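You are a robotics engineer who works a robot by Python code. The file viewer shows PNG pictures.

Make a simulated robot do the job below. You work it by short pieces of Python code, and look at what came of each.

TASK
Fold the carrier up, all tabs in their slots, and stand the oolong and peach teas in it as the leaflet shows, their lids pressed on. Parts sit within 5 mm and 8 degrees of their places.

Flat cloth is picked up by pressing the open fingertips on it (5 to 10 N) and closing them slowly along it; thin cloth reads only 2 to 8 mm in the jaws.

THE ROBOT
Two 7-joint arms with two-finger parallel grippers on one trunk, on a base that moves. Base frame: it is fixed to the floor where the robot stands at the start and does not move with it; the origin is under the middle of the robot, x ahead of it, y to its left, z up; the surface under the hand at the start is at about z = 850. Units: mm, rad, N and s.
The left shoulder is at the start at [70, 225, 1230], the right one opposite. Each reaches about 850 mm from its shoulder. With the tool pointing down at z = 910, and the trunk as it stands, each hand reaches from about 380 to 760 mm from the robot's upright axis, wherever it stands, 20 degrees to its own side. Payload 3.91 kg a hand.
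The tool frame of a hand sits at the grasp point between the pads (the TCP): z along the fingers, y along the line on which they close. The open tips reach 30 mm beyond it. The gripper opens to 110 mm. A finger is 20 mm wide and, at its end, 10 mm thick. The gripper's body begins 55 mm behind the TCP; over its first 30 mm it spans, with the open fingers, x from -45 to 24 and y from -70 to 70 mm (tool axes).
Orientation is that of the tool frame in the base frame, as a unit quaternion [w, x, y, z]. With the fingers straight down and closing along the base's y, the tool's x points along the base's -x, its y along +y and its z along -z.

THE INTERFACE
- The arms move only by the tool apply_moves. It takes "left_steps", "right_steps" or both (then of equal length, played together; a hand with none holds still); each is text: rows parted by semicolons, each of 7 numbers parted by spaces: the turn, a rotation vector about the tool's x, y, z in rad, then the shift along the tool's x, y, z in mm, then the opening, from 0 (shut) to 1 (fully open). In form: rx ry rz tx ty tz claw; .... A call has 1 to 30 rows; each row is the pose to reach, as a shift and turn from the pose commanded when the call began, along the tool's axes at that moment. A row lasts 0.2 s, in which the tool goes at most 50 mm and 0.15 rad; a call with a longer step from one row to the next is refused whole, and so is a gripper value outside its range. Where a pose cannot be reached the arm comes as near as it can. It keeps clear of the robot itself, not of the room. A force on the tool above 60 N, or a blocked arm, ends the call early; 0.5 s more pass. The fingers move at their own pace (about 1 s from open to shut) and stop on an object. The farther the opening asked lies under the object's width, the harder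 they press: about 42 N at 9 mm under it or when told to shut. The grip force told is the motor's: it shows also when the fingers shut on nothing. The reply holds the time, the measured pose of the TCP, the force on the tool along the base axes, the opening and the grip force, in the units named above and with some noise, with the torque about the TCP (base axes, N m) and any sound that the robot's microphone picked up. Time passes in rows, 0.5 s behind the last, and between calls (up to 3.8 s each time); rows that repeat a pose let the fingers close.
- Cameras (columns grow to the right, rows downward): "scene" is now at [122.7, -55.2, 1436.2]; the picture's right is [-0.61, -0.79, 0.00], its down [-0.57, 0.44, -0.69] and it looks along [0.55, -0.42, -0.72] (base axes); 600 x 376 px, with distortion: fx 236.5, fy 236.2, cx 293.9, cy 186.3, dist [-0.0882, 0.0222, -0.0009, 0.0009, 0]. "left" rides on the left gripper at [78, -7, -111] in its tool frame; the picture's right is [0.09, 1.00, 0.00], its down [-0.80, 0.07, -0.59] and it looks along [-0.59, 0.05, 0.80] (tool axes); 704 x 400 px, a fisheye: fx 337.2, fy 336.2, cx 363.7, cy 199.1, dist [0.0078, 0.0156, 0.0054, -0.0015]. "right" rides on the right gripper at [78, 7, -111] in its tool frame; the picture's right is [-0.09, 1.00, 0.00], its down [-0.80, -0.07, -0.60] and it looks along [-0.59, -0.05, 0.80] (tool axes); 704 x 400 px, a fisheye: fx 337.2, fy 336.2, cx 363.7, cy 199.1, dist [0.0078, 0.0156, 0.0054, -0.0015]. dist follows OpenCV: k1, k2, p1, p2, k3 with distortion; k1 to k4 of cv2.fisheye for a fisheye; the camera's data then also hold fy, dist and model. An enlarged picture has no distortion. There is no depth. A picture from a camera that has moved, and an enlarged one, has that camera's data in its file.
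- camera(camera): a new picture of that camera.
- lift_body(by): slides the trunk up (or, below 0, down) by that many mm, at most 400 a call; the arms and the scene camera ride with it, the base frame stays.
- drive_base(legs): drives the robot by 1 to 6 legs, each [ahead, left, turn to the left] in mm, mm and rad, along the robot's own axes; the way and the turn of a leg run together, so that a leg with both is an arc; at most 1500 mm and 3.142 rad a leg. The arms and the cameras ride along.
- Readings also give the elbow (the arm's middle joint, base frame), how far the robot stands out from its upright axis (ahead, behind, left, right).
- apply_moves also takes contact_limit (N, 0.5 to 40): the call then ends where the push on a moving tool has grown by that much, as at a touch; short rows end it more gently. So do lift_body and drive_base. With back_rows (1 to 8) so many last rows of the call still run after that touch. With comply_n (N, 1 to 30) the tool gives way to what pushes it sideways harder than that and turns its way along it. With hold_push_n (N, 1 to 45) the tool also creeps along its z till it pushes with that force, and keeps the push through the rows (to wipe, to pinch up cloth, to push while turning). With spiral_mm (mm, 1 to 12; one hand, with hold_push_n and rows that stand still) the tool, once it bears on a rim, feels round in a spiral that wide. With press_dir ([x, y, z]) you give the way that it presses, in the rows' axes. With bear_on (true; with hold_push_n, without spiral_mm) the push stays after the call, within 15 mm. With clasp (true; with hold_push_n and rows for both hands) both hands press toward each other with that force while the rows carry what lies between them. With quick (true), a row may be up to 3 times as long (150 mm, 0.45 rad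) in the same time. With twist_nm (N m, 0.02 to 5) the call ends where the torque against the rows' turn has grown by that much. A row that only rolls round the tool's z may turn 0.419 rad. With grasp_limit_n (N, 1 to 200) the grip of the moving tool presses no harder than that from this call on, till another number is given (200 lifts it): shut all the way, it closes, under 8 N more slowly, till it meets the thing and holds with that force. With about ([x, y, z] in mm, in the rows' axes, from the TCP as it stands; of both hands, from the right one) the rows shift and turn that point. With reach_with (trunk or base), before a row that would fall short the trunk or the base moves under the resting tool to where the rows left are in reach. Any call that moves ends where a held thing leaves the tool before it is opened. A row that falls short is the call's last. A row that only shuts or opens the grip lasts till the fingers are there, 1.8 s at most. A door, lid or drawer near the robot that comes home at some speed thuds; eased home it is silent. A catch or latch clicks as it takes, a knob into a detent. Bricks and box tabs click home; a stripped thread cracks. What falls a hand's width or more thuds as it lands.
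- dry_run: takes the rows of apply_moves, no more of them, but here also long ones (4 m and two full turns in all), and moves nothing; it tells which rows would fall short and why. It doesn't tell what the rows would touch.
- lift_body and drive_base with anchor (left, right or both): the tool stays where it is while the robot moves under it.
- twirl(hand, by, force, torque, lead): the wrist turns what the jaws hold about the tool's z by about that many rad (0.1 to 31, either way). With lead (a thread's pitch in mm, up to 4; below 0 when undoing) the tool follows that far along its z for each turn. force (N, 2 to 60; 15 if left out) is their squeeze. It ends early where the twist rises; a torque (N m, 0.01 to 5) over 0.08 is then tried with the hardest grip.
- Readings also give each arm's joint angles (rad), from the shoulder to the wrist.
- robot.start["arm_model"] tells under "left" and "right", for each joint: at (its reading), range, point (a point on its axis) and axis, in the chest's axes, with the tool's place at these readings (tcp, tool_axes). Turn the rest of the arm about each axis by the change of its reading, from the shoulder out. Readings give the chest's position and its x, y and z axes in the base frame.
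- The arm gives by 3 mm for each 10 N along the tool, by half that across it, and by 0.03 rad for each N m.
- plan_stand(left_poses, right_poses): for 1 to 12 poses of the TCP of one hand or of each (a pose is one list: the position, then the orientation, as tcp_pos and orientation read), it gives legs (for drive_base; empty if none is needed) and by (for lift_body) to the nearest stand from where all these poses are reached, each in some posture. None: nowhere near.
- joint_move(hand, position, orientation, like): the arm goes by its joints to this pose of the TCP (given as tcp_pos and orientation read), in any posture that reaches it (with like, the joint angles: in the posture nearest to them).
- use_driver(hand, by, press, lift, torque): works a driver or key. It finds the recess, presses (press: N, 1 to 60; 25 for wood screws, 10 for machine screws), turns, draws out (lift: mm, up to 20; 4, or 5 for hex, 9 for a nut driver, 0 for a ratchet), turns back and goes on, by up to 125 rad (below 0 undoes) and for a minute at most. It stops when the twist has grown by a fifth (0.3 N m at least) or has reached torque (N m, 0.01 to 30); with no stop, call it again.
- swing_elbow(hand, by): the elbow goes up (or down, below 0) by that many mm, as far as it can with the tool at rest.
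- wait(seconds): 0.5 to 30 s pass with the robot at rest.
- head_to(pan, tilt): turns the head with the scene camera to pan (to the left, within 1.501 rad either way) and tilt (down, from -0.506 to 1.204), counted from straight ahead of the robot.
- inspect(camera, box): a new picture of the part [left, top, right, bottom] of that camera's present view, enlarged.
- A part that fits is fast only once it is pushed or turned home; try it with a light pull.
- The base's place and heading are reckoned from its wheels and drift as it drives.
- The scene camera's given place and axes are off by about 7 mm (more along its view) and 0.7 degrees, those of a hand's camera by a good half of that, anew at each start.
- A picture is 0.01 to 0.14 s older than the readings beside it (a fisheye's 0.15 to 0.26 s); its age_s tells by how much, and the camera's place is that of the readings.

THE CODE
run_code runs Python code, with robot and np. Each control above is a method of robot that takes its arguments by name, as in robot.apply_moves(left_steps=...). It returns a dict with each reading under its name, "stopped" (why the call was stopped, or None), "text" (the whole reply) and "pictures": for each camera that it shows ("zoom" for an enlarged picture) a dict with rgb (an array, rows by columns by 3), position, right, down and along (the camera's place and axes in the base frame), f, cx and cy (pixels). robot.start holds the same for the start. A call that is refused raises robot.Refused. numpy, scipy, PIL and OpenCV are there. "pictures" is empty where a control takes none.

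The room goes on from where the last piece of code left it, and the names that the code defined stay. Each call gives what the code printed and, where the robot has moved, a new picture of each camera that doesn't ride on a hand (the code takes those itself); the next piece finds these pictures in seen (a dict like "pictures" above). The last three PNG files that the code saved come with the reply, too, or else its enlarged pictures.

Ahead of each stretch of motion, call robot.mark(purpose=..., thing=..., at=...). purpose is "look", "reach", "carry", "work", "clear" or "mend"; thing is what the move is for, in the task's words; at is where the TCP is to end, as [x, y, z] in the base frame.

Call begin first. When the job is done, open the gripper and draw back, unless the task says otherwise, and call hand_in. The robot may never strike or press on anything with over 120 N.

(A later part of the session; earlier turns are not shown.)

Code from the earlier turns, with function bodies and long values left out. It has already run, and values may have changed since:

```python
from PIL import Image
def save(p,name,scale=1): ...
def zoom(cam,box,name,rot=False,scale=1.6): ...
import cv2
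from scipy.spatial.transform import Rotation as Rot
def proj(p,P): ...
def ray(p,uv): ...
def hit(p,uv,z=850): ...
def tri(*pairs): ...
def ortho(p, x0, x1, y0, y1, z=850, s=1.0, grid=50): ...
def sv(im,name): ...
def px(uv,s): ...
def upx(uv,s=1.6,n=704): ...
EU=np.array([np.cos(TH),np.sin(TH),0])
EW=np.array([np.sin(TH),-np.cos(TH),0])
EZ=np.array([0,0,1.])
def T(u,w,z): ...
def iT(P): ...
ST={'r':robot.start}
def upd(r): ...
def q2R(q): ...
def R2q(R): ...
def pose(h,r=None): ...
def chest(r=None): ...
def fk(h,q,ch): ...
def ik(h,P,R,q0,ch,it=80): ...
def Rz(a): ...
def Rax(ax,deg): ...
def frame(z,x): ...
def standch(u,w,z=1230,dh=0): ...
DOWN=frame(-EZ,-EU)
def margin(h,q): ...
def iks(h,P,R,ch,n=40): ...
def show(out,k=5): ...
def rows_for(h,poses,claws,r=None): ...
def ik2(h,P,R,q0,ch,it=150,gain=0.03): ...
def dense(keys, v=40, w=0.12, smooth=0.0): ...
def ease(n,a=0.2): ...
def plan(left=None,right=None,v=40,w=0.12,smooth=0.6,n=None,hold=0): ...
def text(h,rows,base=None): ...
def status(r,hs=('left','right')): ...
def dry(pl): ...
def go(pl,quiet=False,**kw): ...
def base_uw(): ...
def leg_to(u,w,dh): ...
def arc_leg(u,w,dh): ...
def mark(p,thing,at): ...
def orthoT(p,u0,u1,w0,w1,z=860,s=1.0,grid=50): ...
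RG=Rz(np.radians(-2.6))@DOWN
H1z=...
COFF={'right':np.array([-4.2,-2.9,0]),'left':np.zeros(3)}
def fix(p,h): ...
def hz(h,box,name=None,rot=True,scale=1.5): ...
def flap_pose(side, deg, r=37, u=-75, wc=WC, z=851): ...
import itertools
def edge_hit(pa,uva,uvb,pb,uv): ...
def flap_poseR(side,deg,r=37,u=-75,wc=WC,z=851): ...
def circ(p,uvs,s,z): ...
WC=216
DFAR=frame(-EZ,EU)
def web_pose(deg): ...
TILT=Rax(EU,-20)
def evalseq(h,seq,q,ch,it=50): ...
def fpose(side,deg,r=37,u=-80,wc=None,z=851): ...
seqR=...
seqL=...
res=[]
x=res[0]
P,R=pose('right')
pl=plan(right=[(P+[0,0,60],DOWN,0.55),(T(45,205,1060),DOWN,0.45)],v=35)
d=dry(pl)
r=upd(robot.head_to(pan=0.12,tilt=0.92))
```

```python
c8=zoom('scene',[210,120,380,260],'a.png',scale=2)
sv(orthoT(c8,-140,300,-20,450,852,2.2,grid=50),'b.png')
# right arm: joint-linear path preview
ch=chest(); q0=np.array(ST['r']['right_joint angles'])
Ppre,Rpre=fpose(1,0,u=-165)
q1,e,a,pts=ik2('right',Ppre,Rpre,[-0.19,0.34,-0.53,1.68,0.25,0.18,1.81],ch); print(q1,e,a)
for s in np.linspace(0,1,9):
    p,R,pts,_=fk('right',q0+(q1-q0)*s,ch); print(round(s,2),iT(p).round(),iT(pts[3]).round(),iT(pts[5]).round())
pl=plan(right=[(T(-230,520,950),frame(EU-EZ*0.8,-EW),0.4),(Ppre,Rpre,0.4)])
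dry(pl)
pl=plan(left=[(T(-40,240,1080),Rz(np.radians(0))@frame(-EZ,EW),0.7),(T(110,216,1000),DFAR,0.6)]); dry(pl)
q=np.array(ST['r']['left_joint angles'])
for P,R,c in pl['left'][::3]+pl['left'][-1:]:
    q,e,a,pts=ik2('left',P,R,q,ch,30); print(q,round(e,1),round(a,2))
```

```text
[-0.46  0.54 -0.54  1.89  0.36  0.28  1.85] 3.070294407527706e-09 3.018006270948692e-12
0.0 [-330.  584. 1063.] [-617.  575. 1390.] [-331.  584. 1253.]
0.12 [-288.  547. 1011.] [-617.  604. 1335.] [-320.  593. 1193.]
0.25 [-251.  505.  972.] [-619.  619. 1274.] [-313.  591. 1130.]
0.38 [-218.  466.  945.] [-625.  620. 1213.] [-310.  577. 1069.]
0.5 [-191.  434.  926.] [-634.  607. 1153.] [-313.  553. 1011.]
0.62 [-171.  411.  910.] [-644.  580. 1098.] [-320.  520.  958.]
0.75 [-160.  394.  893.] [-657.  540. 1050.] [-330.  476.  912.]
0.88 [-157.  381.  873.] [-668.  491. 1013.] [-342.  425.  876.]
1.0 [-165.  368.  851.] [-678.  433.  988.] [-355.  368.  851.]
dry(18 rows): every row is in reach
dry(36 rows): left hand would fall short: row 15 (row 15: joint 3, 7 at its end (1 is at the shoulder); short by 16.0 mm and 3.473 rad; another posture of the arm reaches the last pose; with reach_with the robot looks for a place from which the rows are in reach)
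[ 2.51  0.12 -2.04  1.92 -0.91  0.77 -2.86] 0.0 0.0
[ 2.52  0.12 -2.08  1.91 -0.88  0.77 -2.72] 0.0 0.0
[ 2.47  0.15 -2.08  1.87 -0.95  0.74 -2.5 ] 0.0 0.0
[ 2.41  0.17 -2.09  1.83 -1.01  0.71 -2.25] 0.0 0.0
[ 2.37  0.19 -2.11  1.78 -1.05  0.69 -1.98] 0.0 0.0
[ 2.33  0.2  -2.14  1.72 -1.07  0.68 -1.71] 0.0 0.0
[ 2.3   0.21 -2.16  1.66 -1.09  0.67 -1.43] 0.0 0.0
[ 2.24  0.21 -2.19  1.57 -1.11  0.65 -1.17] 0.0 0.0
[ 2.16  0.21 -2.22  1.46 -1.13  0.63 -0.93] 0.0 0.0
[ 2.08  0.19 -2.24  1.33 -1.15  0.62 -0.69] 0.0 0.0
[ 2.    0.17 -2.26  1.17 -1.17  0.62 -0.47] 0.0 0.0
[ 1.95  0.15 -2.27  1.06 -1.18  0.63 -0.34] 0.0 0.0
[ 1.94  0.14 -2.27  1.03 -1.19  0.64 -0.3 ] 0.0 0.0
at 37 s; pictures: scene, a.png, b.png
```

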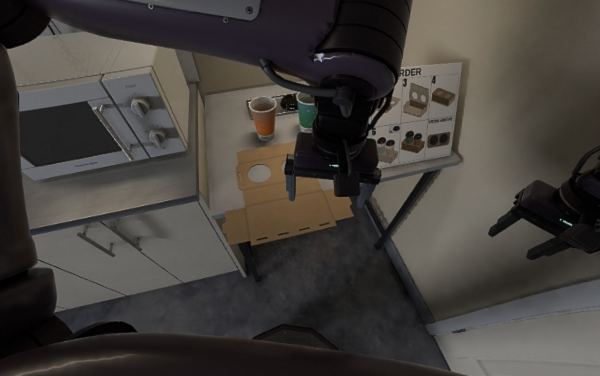

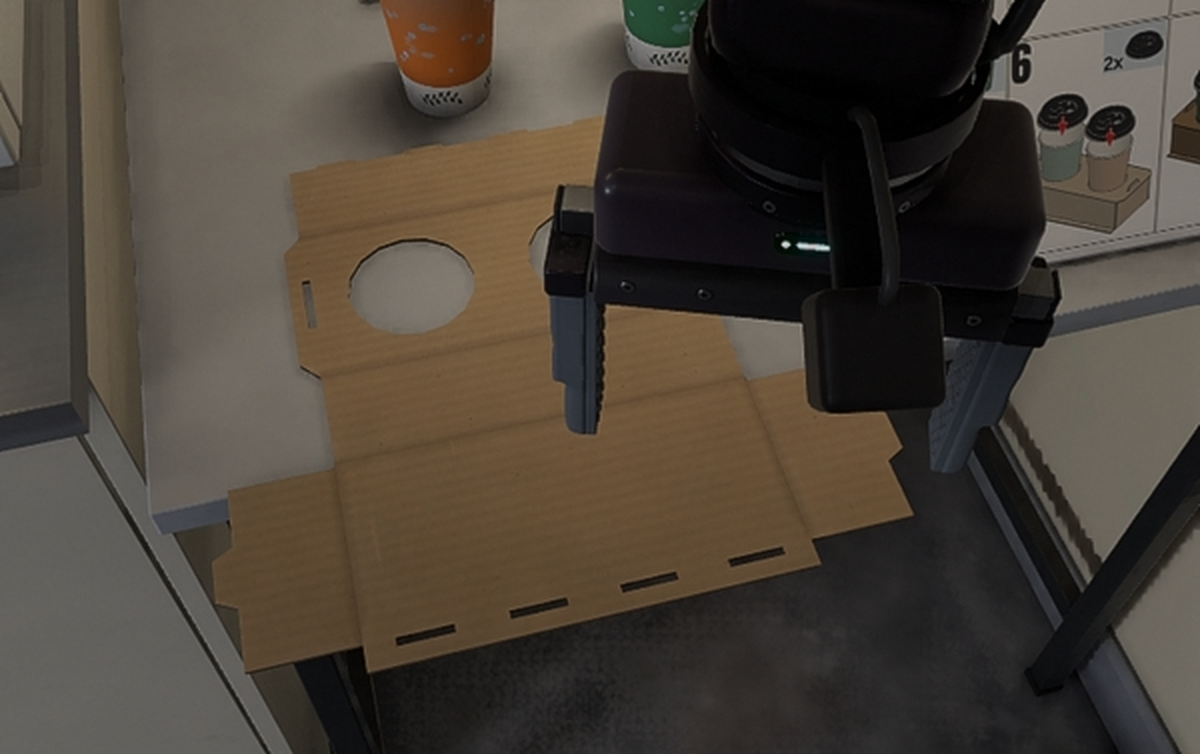

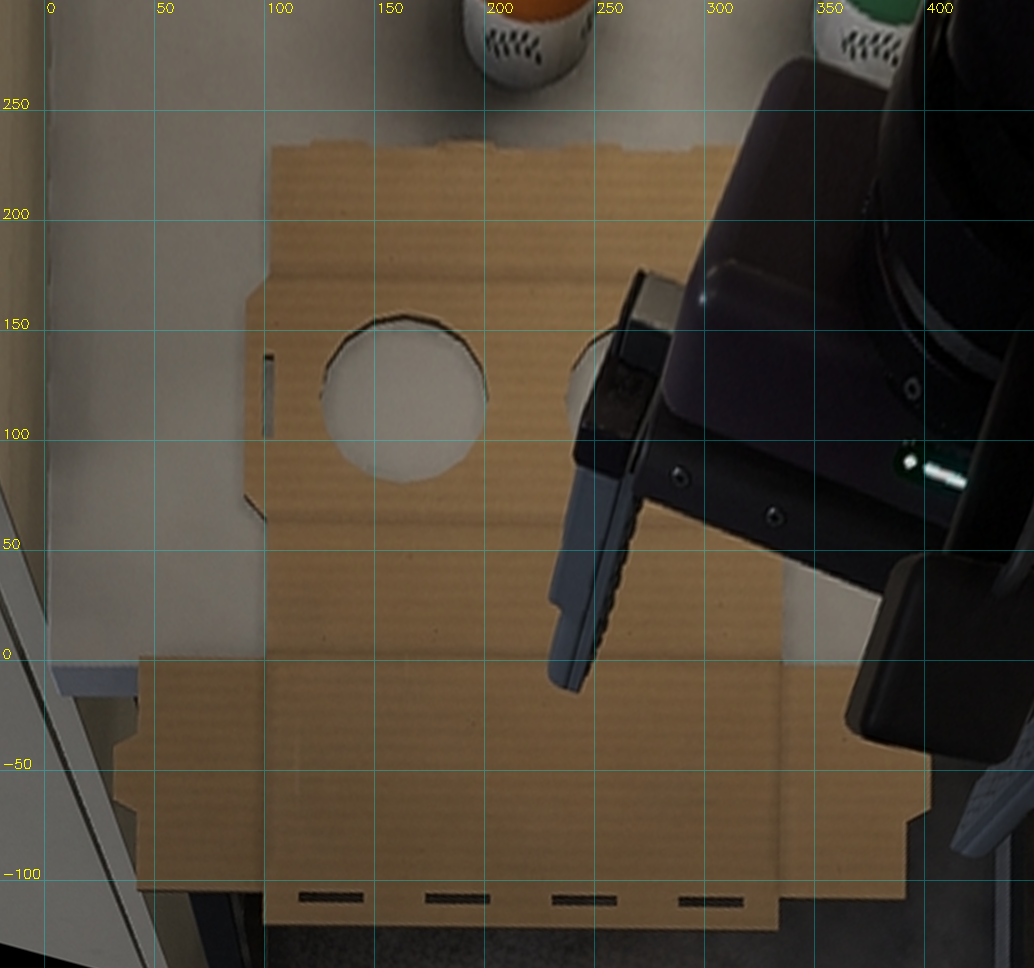

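```python
def text(h,rows,base=None):
    P0,R0=base or pose(h); o=[]; prev=np.zeros(3)
    for P,R,c in rows:
        rv=Rot.from_matrix(R0.T@R).as_rotvec(); n=np.linalg.norm(rv)
        if n>1e-6:
            alt=rv*(n-2*np.pi)/n
            if np.linalg.norm(alt-prev)<np.linalg.norm(rv-prev): rv=alt
        prev=rv
        o.append('%.5f %.5f %.5f %.2f %.2f %.2f %.4f'%(*rv,*(R0.T@(P-P0)),min(1,max(0,c))))
    return '; '.join(o)
RL=Rz(np.radians(-0.5))@DFAR
pl=plan(left=[(T(-10,240,1060),frame(-EZ,EW),0.8),(T(115,223,975),Rz(np.radians(-12))@RL,0.6),(T(122,223,915),RL,0.6)],w=0.135,n=30)
st=[np.linalg.norm(Rot.from_matrix(a[1].T@b[1]).as_rotvec()) for a,b in zip(pl['left'][:-1],pl['left'][1:])]; print(max(st))
d=dry(pl)
if 'every row' in d['text'] and max(st)<0.149:
    r=go(pl)
    Lz=hz('left',[190,20,530,280],'b.png',rot=False)
    sv(orthoT(Lz,30,200,100,350,852,4,grid=20),'c.png')
```

```text
0.13989282788720492
dry(30 rows): every row is in reach
t 43.8 stopped: None
  left uwz [121.1 222.4 915.4] F [-0.7 -0.  -0.6] M [0.03 0.01 0.03] w 66.1 g 0.0 q [ 1.67  0.13 -2.08  0.82 -1.26  0.4  -0.46] elb [ -74.   10. 1250.]
  * left joints allow a turn about the tool's z of : [2.793, -3.665]
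at 44 s; pictures: scene, b.png, c.png
```

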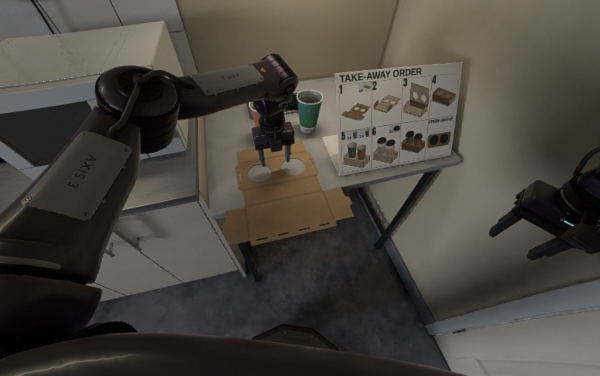

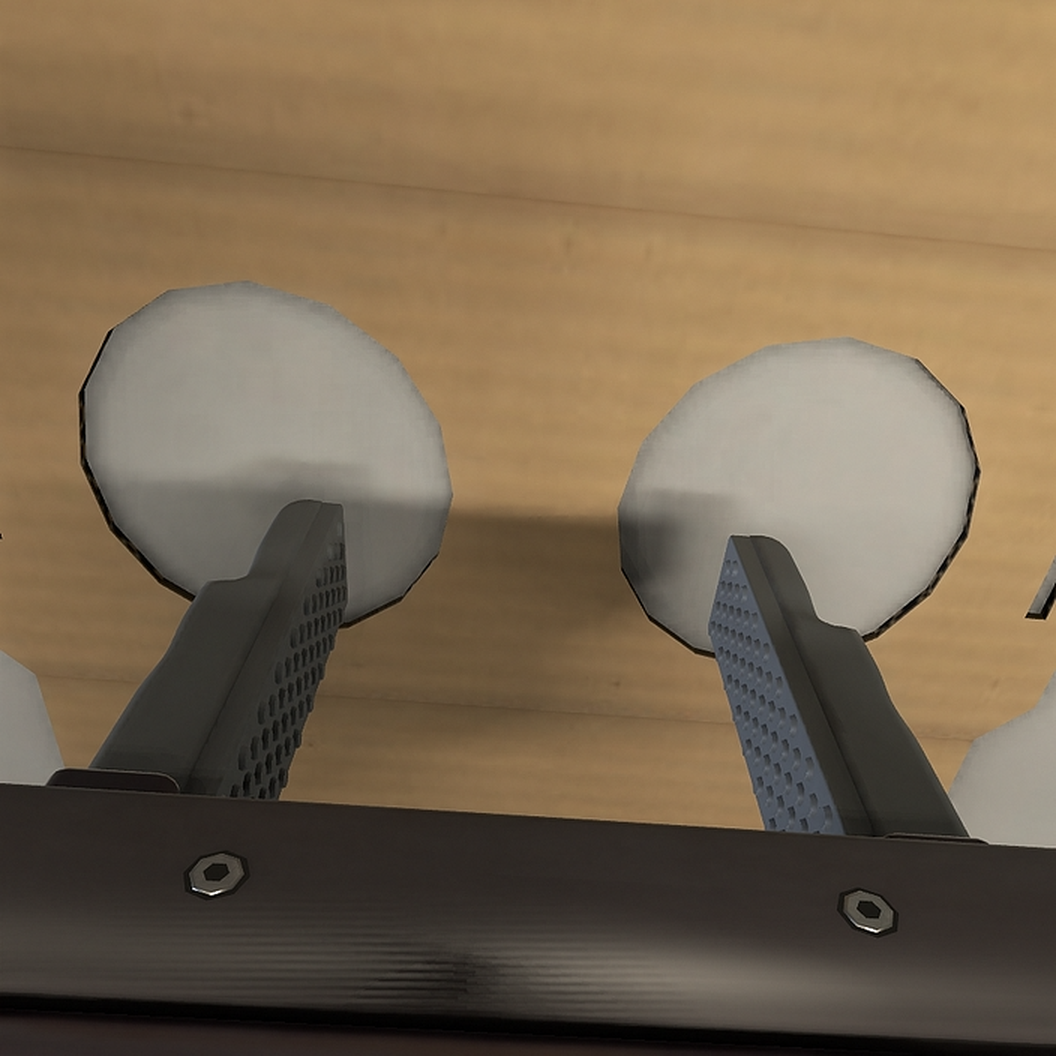

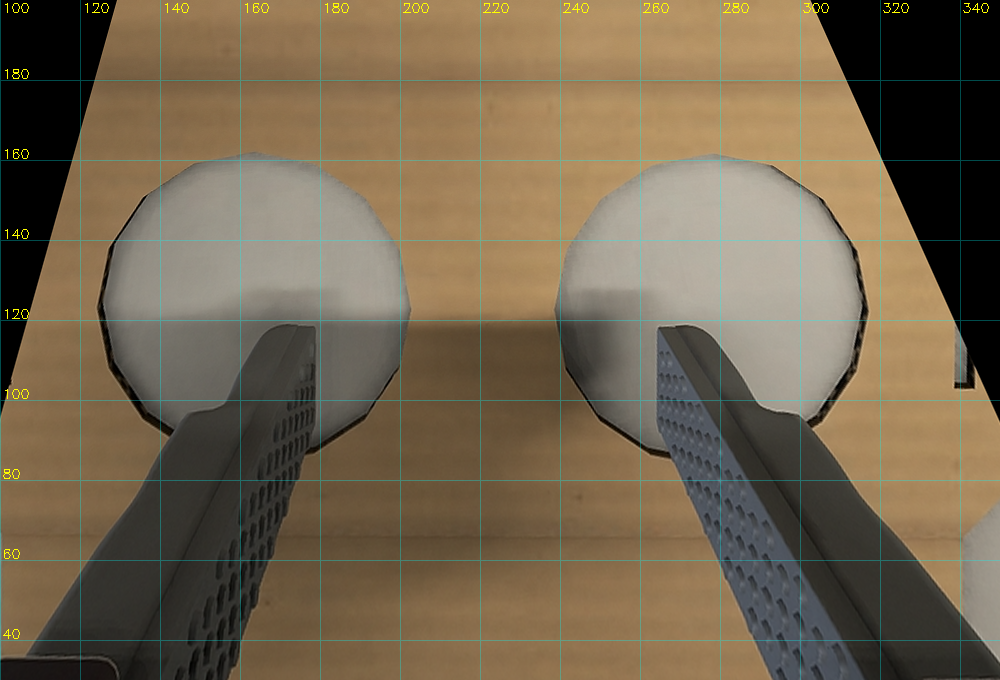

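```python
from scipy.optimize import least_squares
def calib(p,P,R,obs,base):
    # p has 'position' incl. base offset; solve offset so that tips match
    def f(o):
        q=dict(p); q['position']=p['position']+R@(o-base)
        return np.concatenate([proj(q,P+R@np.array(X))-uv for X,uv in obs])
    s=least_squares(f,np.zeros(3)); return s.x,np.round(s.fun,1)
P,R=pose('left'); g=33.05
oL,e=calib(Lz,P,R,[((10,-g,30),px((342,504),1.5)),((10,g,30),px((730,536),1.5)),((-10,g,30),px((709,628),1.5))],np.zeros(3)); print(oL,e)
g=35.55
oR,e=calib(H1z,T(502.5,644.7,945),RG,[((10,g,30),upx((267,530),1.5)),((-10,g,30),upx((274,420),1.5)),((10,-g,30),upx((730,493),1.5)),((-10,-g,30),upx((706,392),1.5))],np.zeros(3)); print(oR,e)
COFF['left']=oL; COFF['right']=oR
Lz=hz('left',[190,20,530,280],None,rot=False)
for uv in [(78,393),(452,493),(618,513),(981,470)]: print(iT(hit(Lz,px(uv,1.5),852)))
sv(orthoT(Lz,30,200,100,350,852,4,grid=20),'c.png')
```

```text
[-6.1  2.1  6.3] [ 0.9 -1.6  0.5 -1.  -1.5  2.9]
[-9.19 -3.01  9.62] [-0.  -1.9 -1.2  0.9 -0.3 -1.9  1.6  3.2]
[134.33 132.35 852.  ]
[119.76 205.03 852.  ]
[118.19 240.03 852.  ]
[133.77 312.7  852.  ]
at 44 s; pictures: x.png, c.png
```

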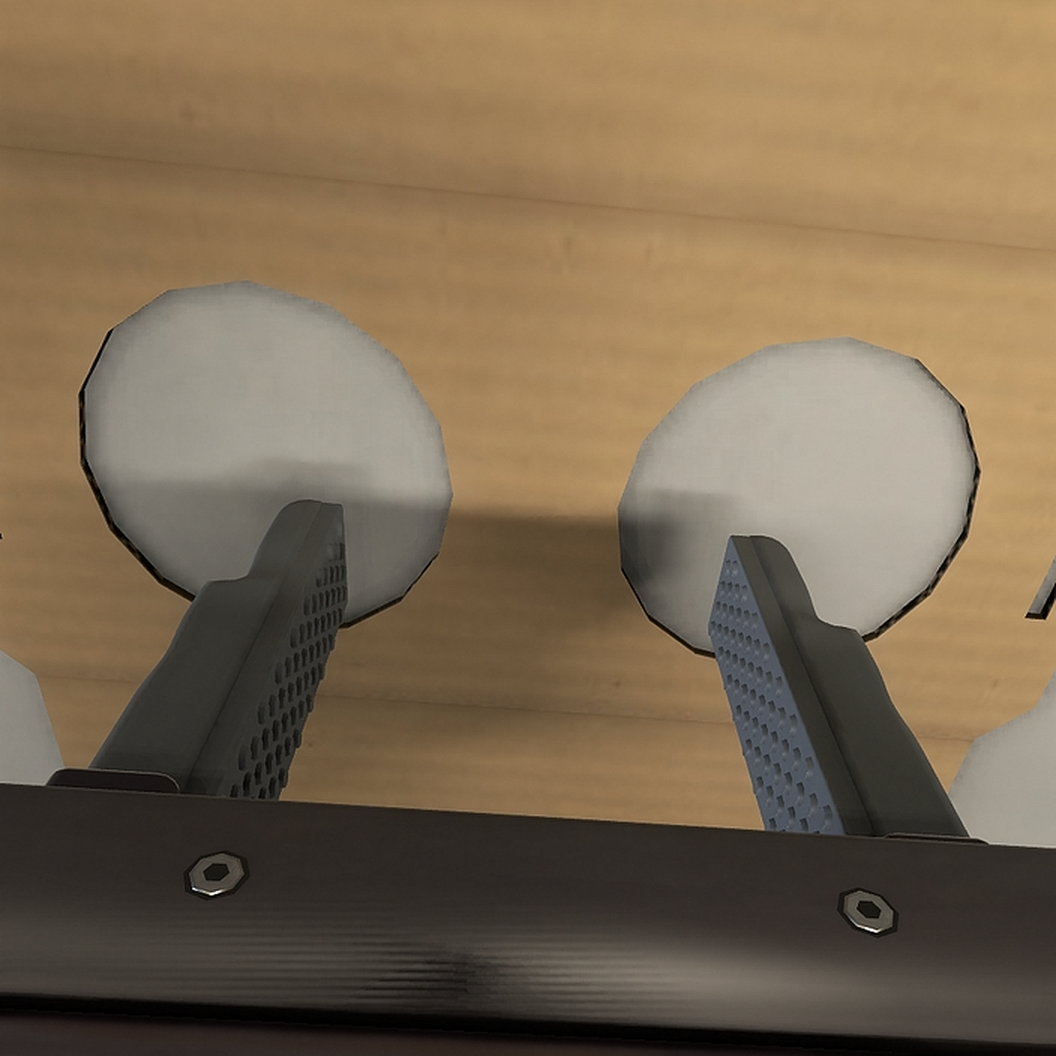

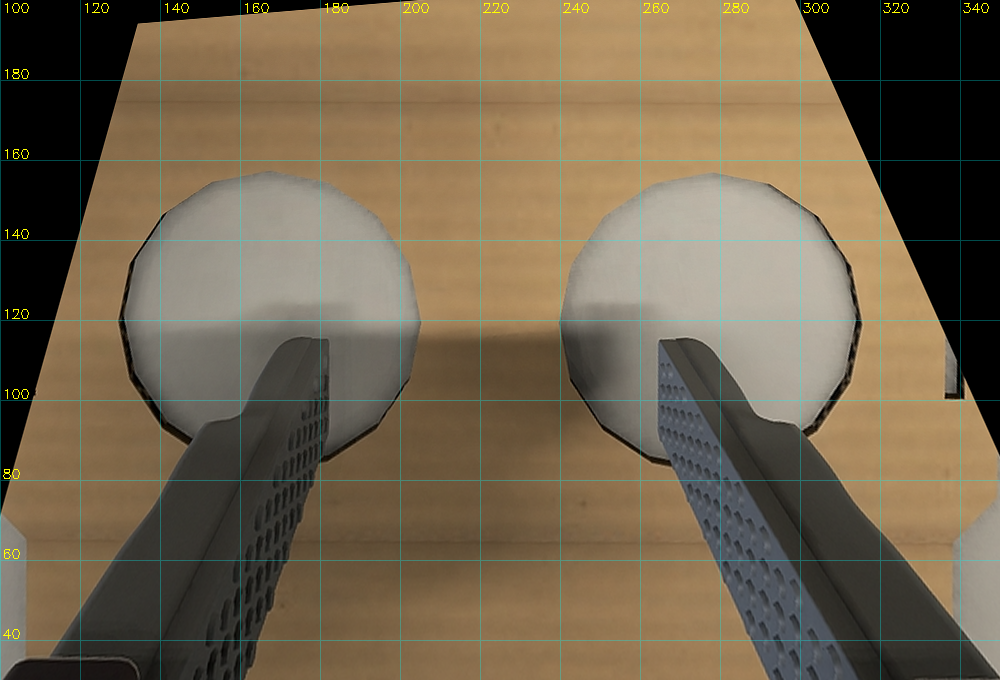

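```python
RL=Rz(np.radians(-0.25))@DFAR
r=go({'left':[(T(120.5,222.5,z),RL,c) for z,c in ((908,0.55),(897,0.5),(888,0.5),(883,0.5))]},quiet=True)
r=go(plan(left=[(T(119.7,222.5,877),RL,0.5)],n=3),contact_limit=2)
P,R=pose('left'); Pg=T(119.7,222.5,P[2]-0.7)
r=go({'left':[(Pg,RL,0.45),(Pg,RL,0.0)]},grasp_limit_n=20)
Lz2=hz('left',[190,20,530,280],'b.png',rot=False)
```

```text
t 46.2 stopped: stopped in row 3 (left hand): the force on the tool changed by as much as was asked; the commanded pose now lies on the row's line, as far along as the tool got
  left uwz [119.1 223.4 880. ] F [0.7 0.3 0.4] M [0.01 0.02 0.  ] w 54.8 g 0.1 q [ 1.6   0.1  -2.09  0.78 -1.21  0.38 -0.45] elb [ -80.   16. 1225.]
  * left joints allow a turn about the tool's z of : [2.793, -3.665]
  * stopped in row 3 (left hand) : the force on the tool changed by as much as was asked; the commanded pose now lies on the row's line, as far along as the tool got
t 47.8 stopped: None
  left uwz [119.6 223.4 880.3] F [ 0.3 -0.6  2.8] M [-0.09  0.05  0.03] w 37.6 g 19.4 q [ 1.6   0.11 -2.09  0.78 -1.21  0.37 -0.46] elb [ -75.   17. 1228.]
  * left joints allow a turn about the tool's z of : [2.793, -3.665]
at 48 s; pictures: scene, b.png
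```

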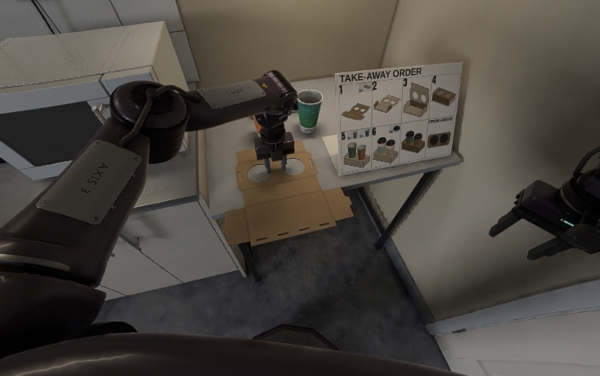

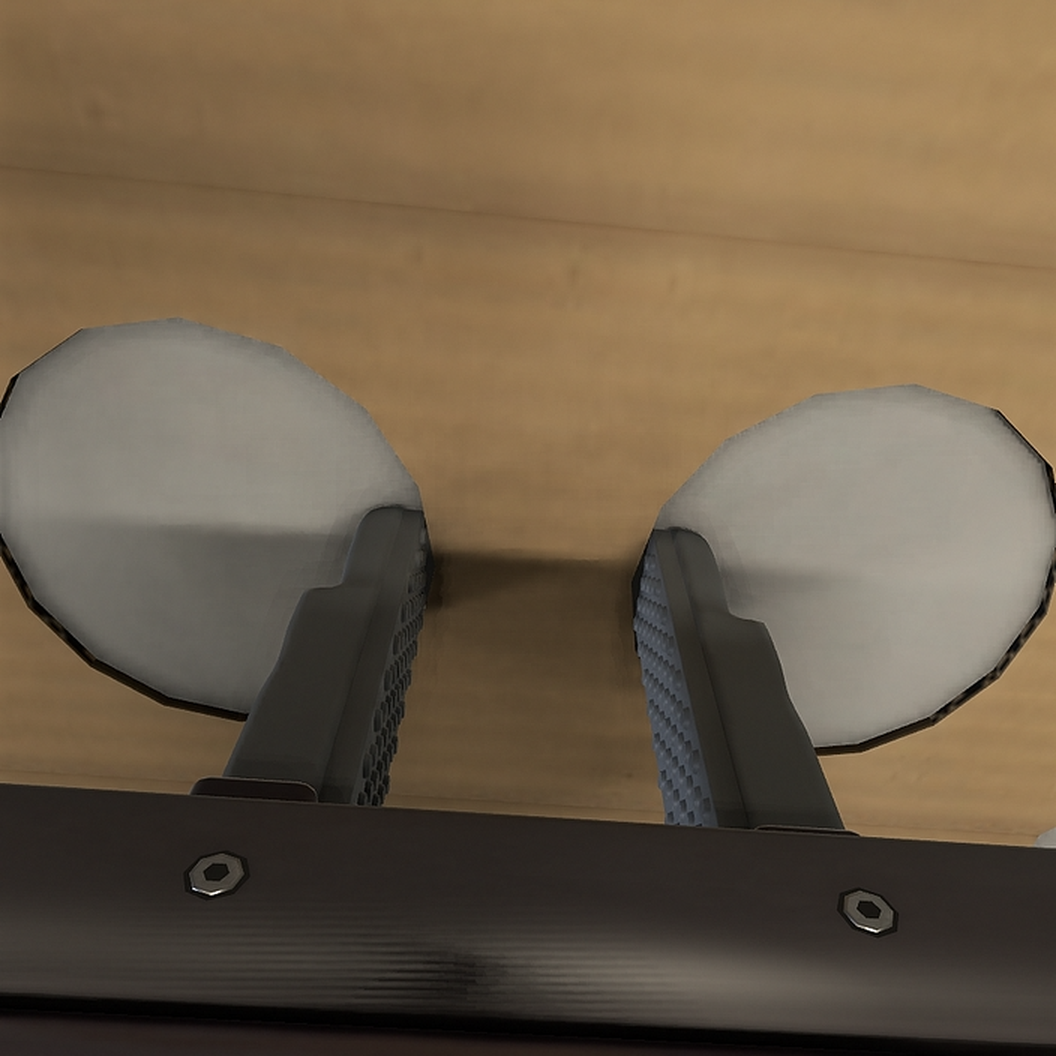

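```python
WC=222; UC=4.6
def fpose(side,deg,r=37,u=-80,wc=None,z=851,hw=115.5):
    wc=WC if wc is None else wc
    out=side*EW*np.cos(np.radians(deg))+EZ*np.sin(np.radians(deg))
    return T(u,wc+side*hw,z)+r*out, frame(EU,-out)
Ppre,Rpre=fpose(1,0,u=-160)
mark('reach','right side flap of the carrier',fpose(1,0)[0])
r=upd(robot.joint_move(hand='right',position=[float(x) for x in Ppre],orientation=R2q(Rpre),like=[float(x) for x in q1])); status(r)
R9=fix(robot.camera(camera='right')['pictures']['right'],'right')
Image.fromarray(R9['rgb']).rotate(90,expand=True).resize((600,1056),Image.LANCZOS).save('a.png')
c9=zoom('scene',[210,130,400,290],'b.png',scale=2)
```

```text
t 51.9 stopped: None
  left uwz [119.5 222.9 880.2] F [-0.7 -2.3  2.3] M [-0.08  0.02 -0.06] w 37.5 g 19.0 q [ 1.6   0.1  -2.09  0.77 -1.21  0.38 -0.46] elb [ -80.   20. 1229.]
  right uwz [-160.2  375.5  852.6] F [ 0.7  0.5 -0.1] M [-0.01  0.    0.03] w 60.1 g 0.1 q [-0.48  0.52 -0.49  1.9   0.3   0.28  1.83] elb [-678.  427.  986.]
at 52 s; pictures: scene, a.png, b.png
```

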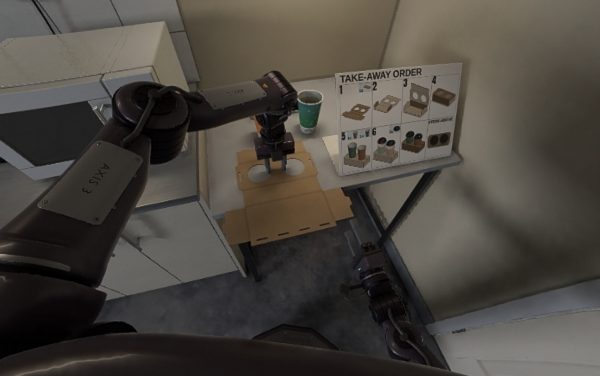

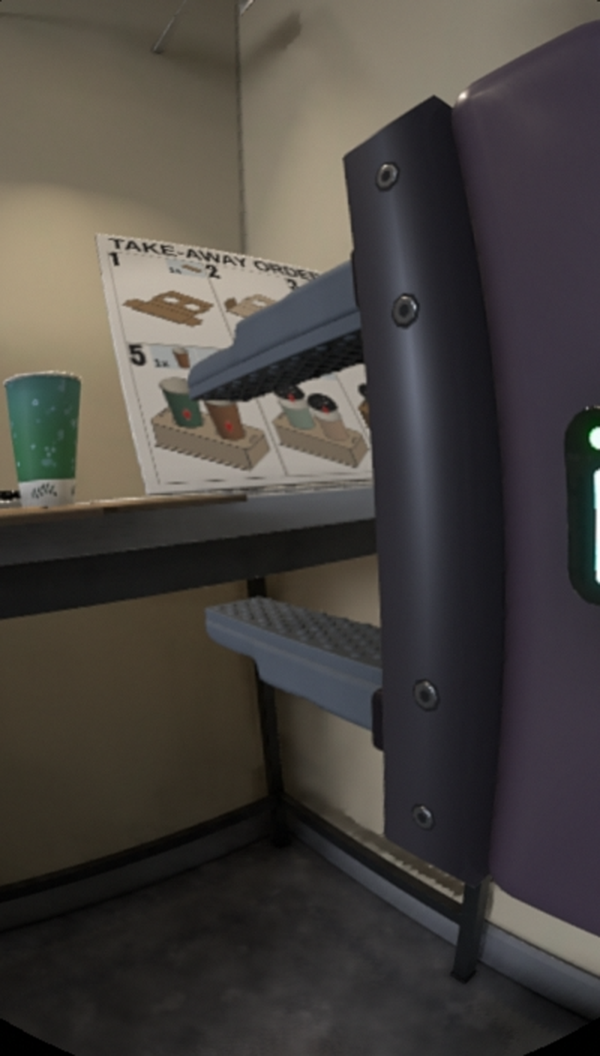

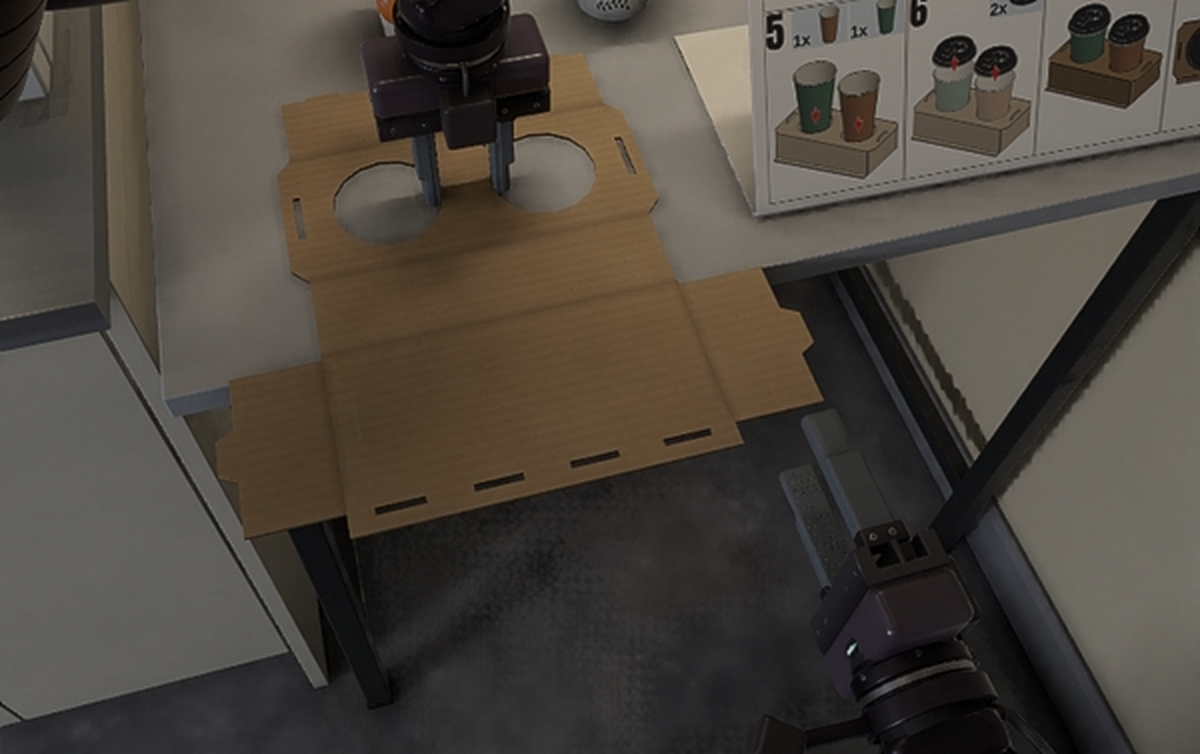

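```python
def orthoP(p,Oo,ex,ey,x0,x1,y0,y1,s=4,grid=10,alpha=0.25):
    xs=np.arange(x0,x1,1/s); ys=np.arange(y1,y0,-1/s)
    Y,X=np.meshgrid(ys,xs,indexing='ij'); P=Oo+X[...,None]*ex+Y[...,None]*ey
    uv=proj(p,P).astype(np.float32)
    im=cv2.remap(np.asarray(p['rgb']).astype(np.uint8),uv[...,0],uv[...,1],cv2.INTER_CUBIC)
    im=np.clip(255*(im/255.)**0.75,0,255).astype(np.uint8)
    if grid:
        ov=im.copy()
        for y in np.arange(np.ceil(y0/grid)*grid,y1,grid):
            r=int(round((y1-y)*s)); cv2.line(ov,(0,r),(im.shape[1],r),(0,255,255),1)
            for I in (im,ov): cv2.putText(I,str(int(y)),(2,r-2),0,0.42,(255,255,0),1)
        for x in np.arange(np.ceil(x0/grid)*grid,x1,grid):
            c=int(round((x-x0)*s)); cv2.line(ov,(c,0),(c,im.shape[0]),(0,255,255),1)
            for I in (im,ov): cv2.putText(I,str(int(x)),(c+2,12),0,0.42,(255,255,0),1)
        im=cv2.addWeighted(im,1-alpha,ov,alpha,0)
    return im
def look(cam,pts,margin_px=10):
    # enlarged picture around given 3D points
    p=robot.camera(camera=cam)['pictures'][cam]
    if cam!='scene': p=fix(p,cam)
    uv=proj(p,np.array(pts)); H,W=p['rgb'].shape[:2]
    b=[max(0,uv[:,0].min()-margin_px),max(0,uv[:,1].min()-margin_px),min(W,uv[:,0].max()+margin_px),min(H,uv[:,1].max()+margin_px)]
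    z=robot.inspect(camera=cam,box=[int(x) for x in b])['pictures']['zoom']
    return z if cam=='scene' else fix(z,cam)
z9=look('right',[T(-104,320,851),T(-104,400,851),T(-104,340,880),T(-104,340,820)])
sv(orthoP(z9,T(-104,0,0),EW,EZ,290,420,820,890,8),'a.png')
```

```text
at 52 s; pictures: a.png
```

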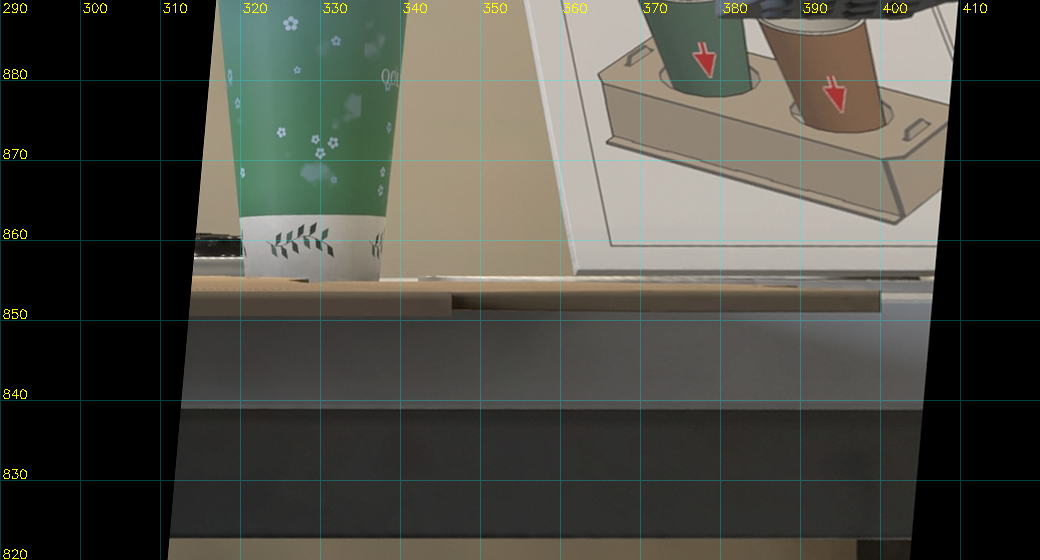

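```python
def overlay(p,pts,name,scale=2,col=(255,0,0),lines=()):
    im=cv2.resize(np.asarray(p['rgb']).astype(np.uint8),None,fx=scale,fy=scale,interpolation=cv2.INTER_CUBIC)
    im=np.clip(255*(im/255.)**0.75,0,255).astype(np.uint8)
    for X in pts:
        u,v=(proj(p,X)+0.5)*scale-0.5; cv2.drawMarker(im,(int(round(u)),int(round(v))),col,cv2.MARKER_CROSS,9,1)
    for L in lines:
        uv=((proj(p,np.array(L))+0.5)*scale-0.5); cv2.polylines(im,[np.round(uv*16).astype(np.int32)],False,(0,255,0),1,cv2.LINE_AA,4)
    if name: sv(im,name)
    return im
def tips(h):
    P,R=pose(h); g=ST['r'][h+'_gripper_width']/2
    return [P+R@np.array([x,y,30]) for x in (-10,10) for y in (-g,g)]
za=look('scene',tips('right')+[T(-119,337,852),T(-104,395,852),T(-50,400,852)],6); overlay(za,tips('right')+[T(-119.4,337.3,852),T(-104,394.5,852)],'a.png')
zb=look('scene',tips('left')+[T(120,130,852),T(120,315,852)],6); overlay(zb,tips('left'),'b.png')
zc=look('right',tips('right'),25); overlay(zc,tips('right'),'c.png',1.4)
```

```text
at 52 s; pictures: a.png, b.png, c.png
```

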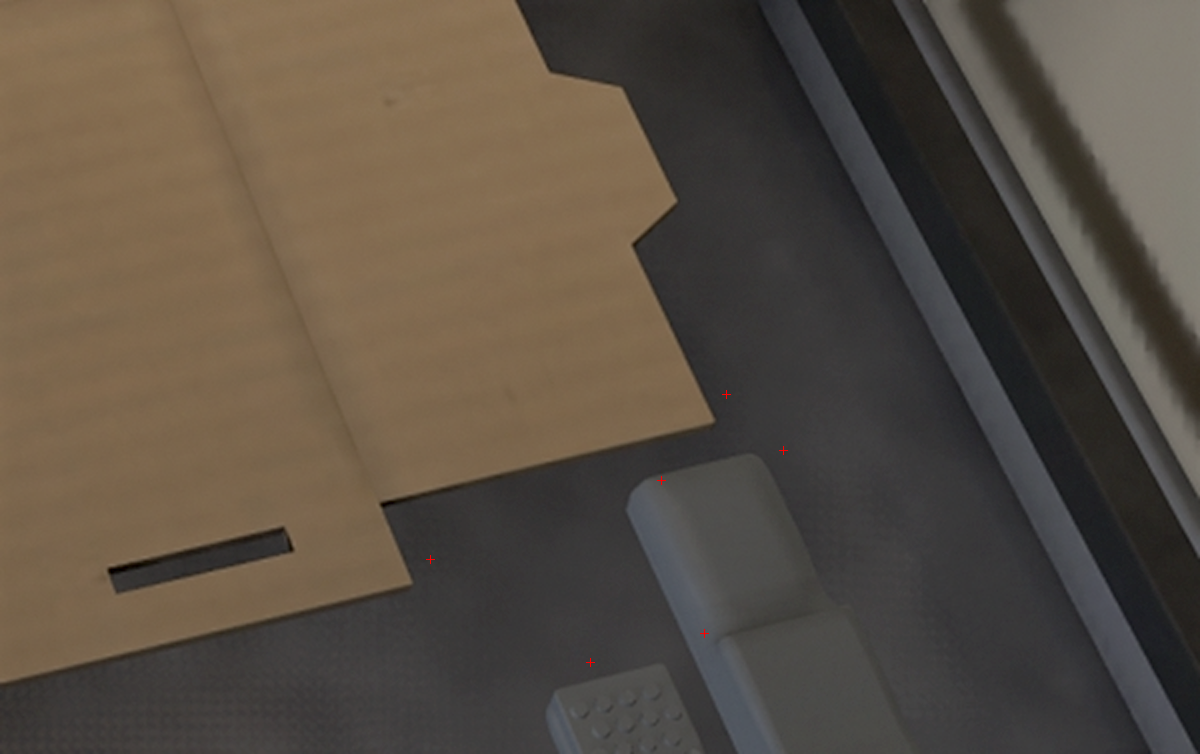

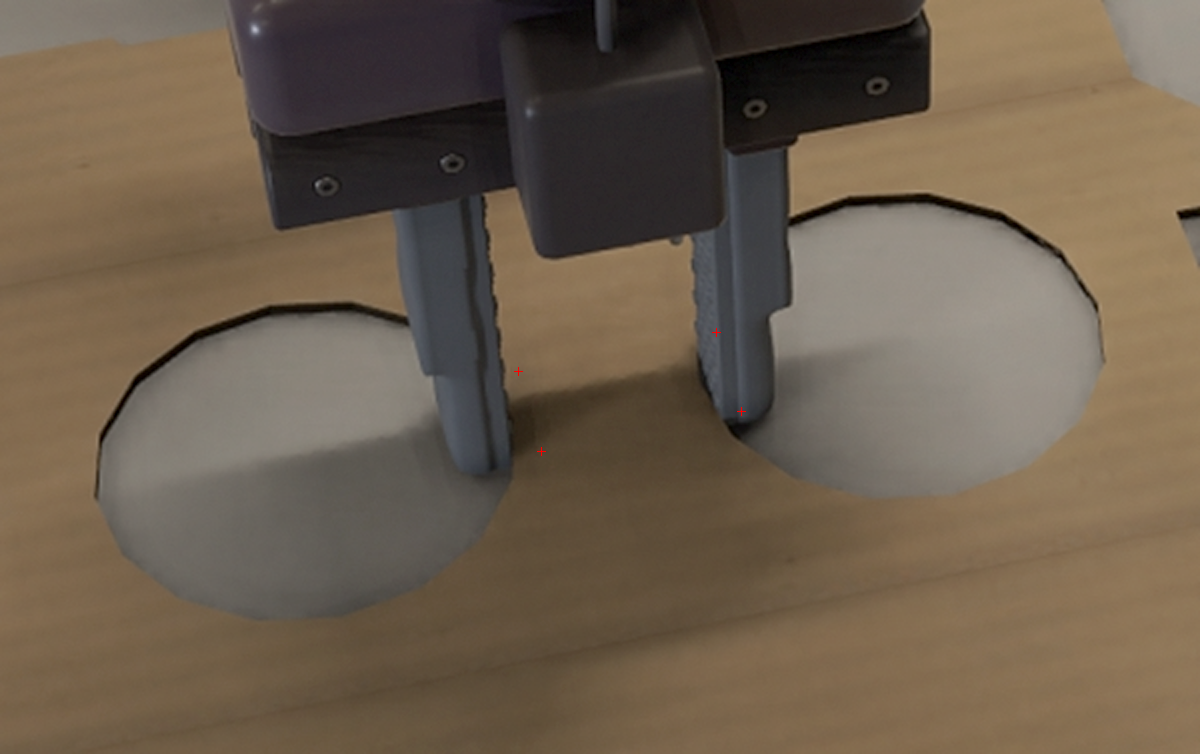

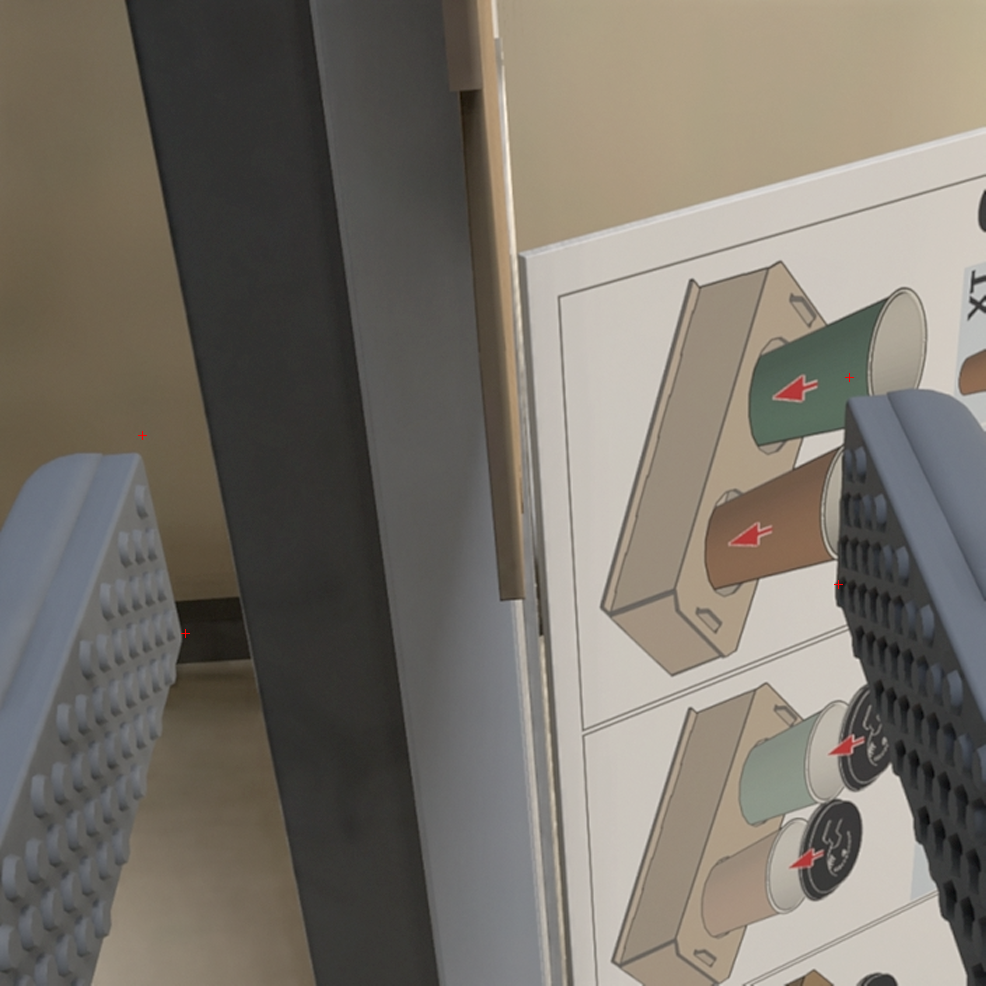

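```python
P,R=pose('right'); g=ST['r']['right_gripper_width']/2
oR,e=calib(zc,P,R,[((10,-g,30),px((137,454),1.4)),((10,g,30),px((848,397),1.4)),((-10,g,30),px((838,604),1.4))],COFF['right']); print(oR,e)
COFF['right']=oR
zc=look('right',tips('right'),25); overlay(zc,tips('right'),'c.png',1.4)
def hitu(p,uv,u):
    w_=ray(p,uv); o=p['position']; return iT(o+w_*((u-iT(o)[0])/(w_@EU)))
print(hitu(zc,px((500,600),1.4),-104),hitu(zc,px((524,599),1.4),-104),hitu(zc,px((452,92),1.4),-119.4),hitu(zc,px((481,90),1.4),-119.4))
```

```text
[-8.25 -2.69 11.49] [-0.1  0.7  0.2 -0.2 -0.1 -0.5]
[-104.    400.66  850.91] [-104.    400.76  853.55] [-119.4   342.69  851.23] [-119.4   342.74  853.6 ]
at 52 s; pictures: c.png
```

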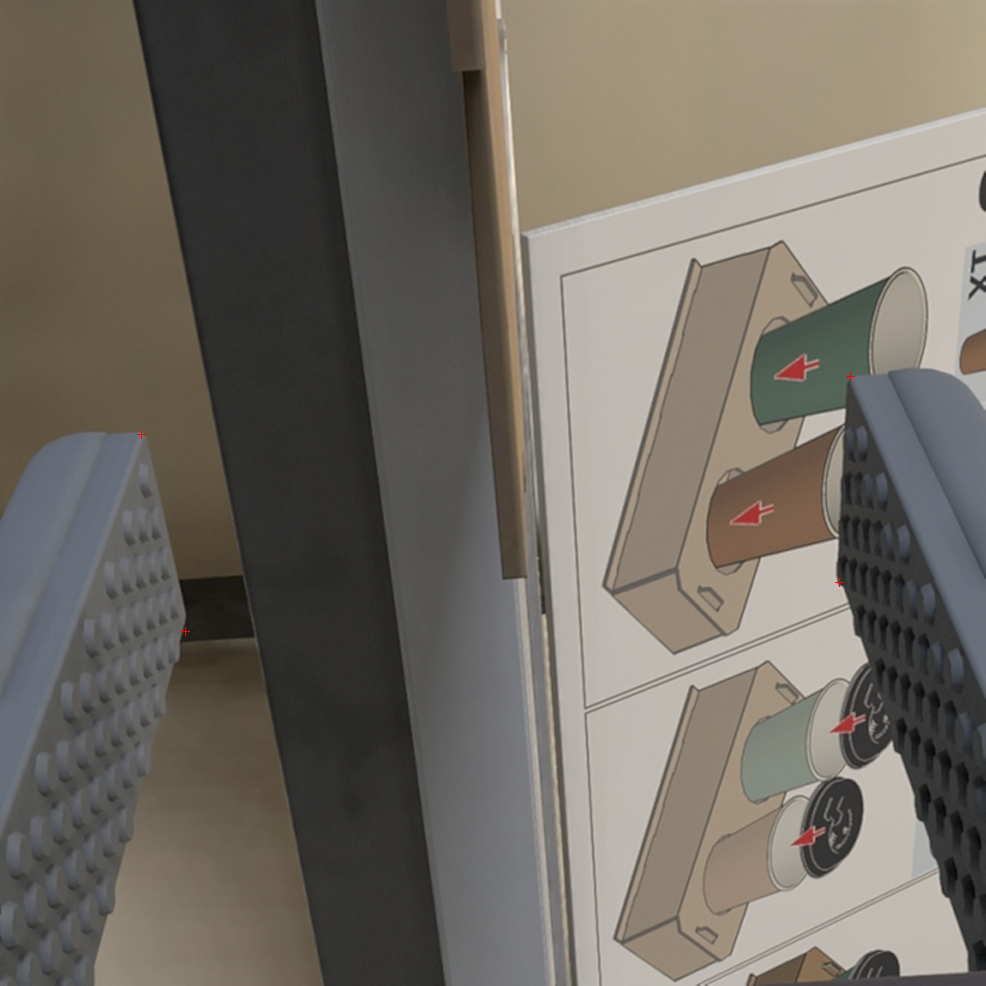

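```python
print(hitu(zc,px((503,578),1.4),-104),hitu(zc,px((454,72),1.4),-119.4))
CRW={1:340.6,-1:106.6}; CRZ=852.0
def fp(side,deg,r=37,u=-80):
    out=side*EW*np.cos(np.radians(deg))+EZ*np.sin(np.radians(deg))
    return T(u,CRW[side],CRZ)+r*out, frame(EU,-out)
P,R=fp(1,0)
pl=plan(right=[(P,R,0.15)],v=25); pl['right']+=[(P,R,0.0)]
r=go(pl,grasp_limit_n=8); status(r,('left',))
mark('work','right side flap of the carrier',fp(1,105)[0])
pl={'right':[(*fp(1,105*f),0.0) for f in ease(18,0.15)]+[(*fp(1,105),0.0)]*2}
d=dry(pl)
if 'every row' in d['text']:
    r=go(pl,grasp_limit_n=8); status(r,('left',))
    c10=zoom('scene',[210,130,400,290],'b.png',scale=2)
```

```text
[-104.    397.9   851.45] [-119.4   341.15  851.54]
t 56.9 stopped: None
  right uwz [-79.6 376.4 850.5] F [ 1.4 -0.4  1.4] M [0.02 0.15 0.03] w 2.8 g 10.0 q [-0.23  0.4  -0.53  1.73  0.24  0.2   1.83] elb [-615.  417.  951.]
  * right joints allow a turn about the tool's z of : [1.571, -5.411]
t 56.9 stopped: None
  left uwz [119.7 222.9 880.2] F [0.1 0.5 4. ] M [ 0.22 -0.04  0.03] w 37.5 g 19.6 q [ 1.6   0.11 -2.09  0.78 -1.21  0.38 -0.46] elb [ -77.   17. 1226.]
  * right joints allow a turn about the tool's z of : [1.571, -5.411]
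dry(20 rows): every row is in reach
t 61.0 stopped: None
  right uwz [-78.6 330.4 888.2] F [ 0.7 -2.2  0. ] M [ 0.15  0.03 -0.02] w 2.9 g 10.4 q [-0.02  0.57 -0.95  1.84  0.62  0.    0.11] elb [-578.  475.  965.]
  * left_mean force : [-1.7, -1.27, 2.21]
  * right_mean force : [1.26, 1.58, -0.24]
  * right joints allow a turn about the tool's z of : [3.491, -3.316]
t 61.0 stopped: None
  left uwz [119.6 223.2 880.2] F [-0.7  2.1  2.1] M [-0.01  0.01  0.22] w 37.5 g 19.4 q [ 1.6   0.11 -2.09  0.78 -1.21  0.38 -0.45] elb [ -76.   15. 1227.]
  * left_mean force : [-1.7, -1.27, 2.21]
  * right_mean force : [1.26, 1.58, -0.24]
  * right joints allow a turn about the tool's z of : [3.491, -3.316]
at 61 s; pictures: scene, b.png
```

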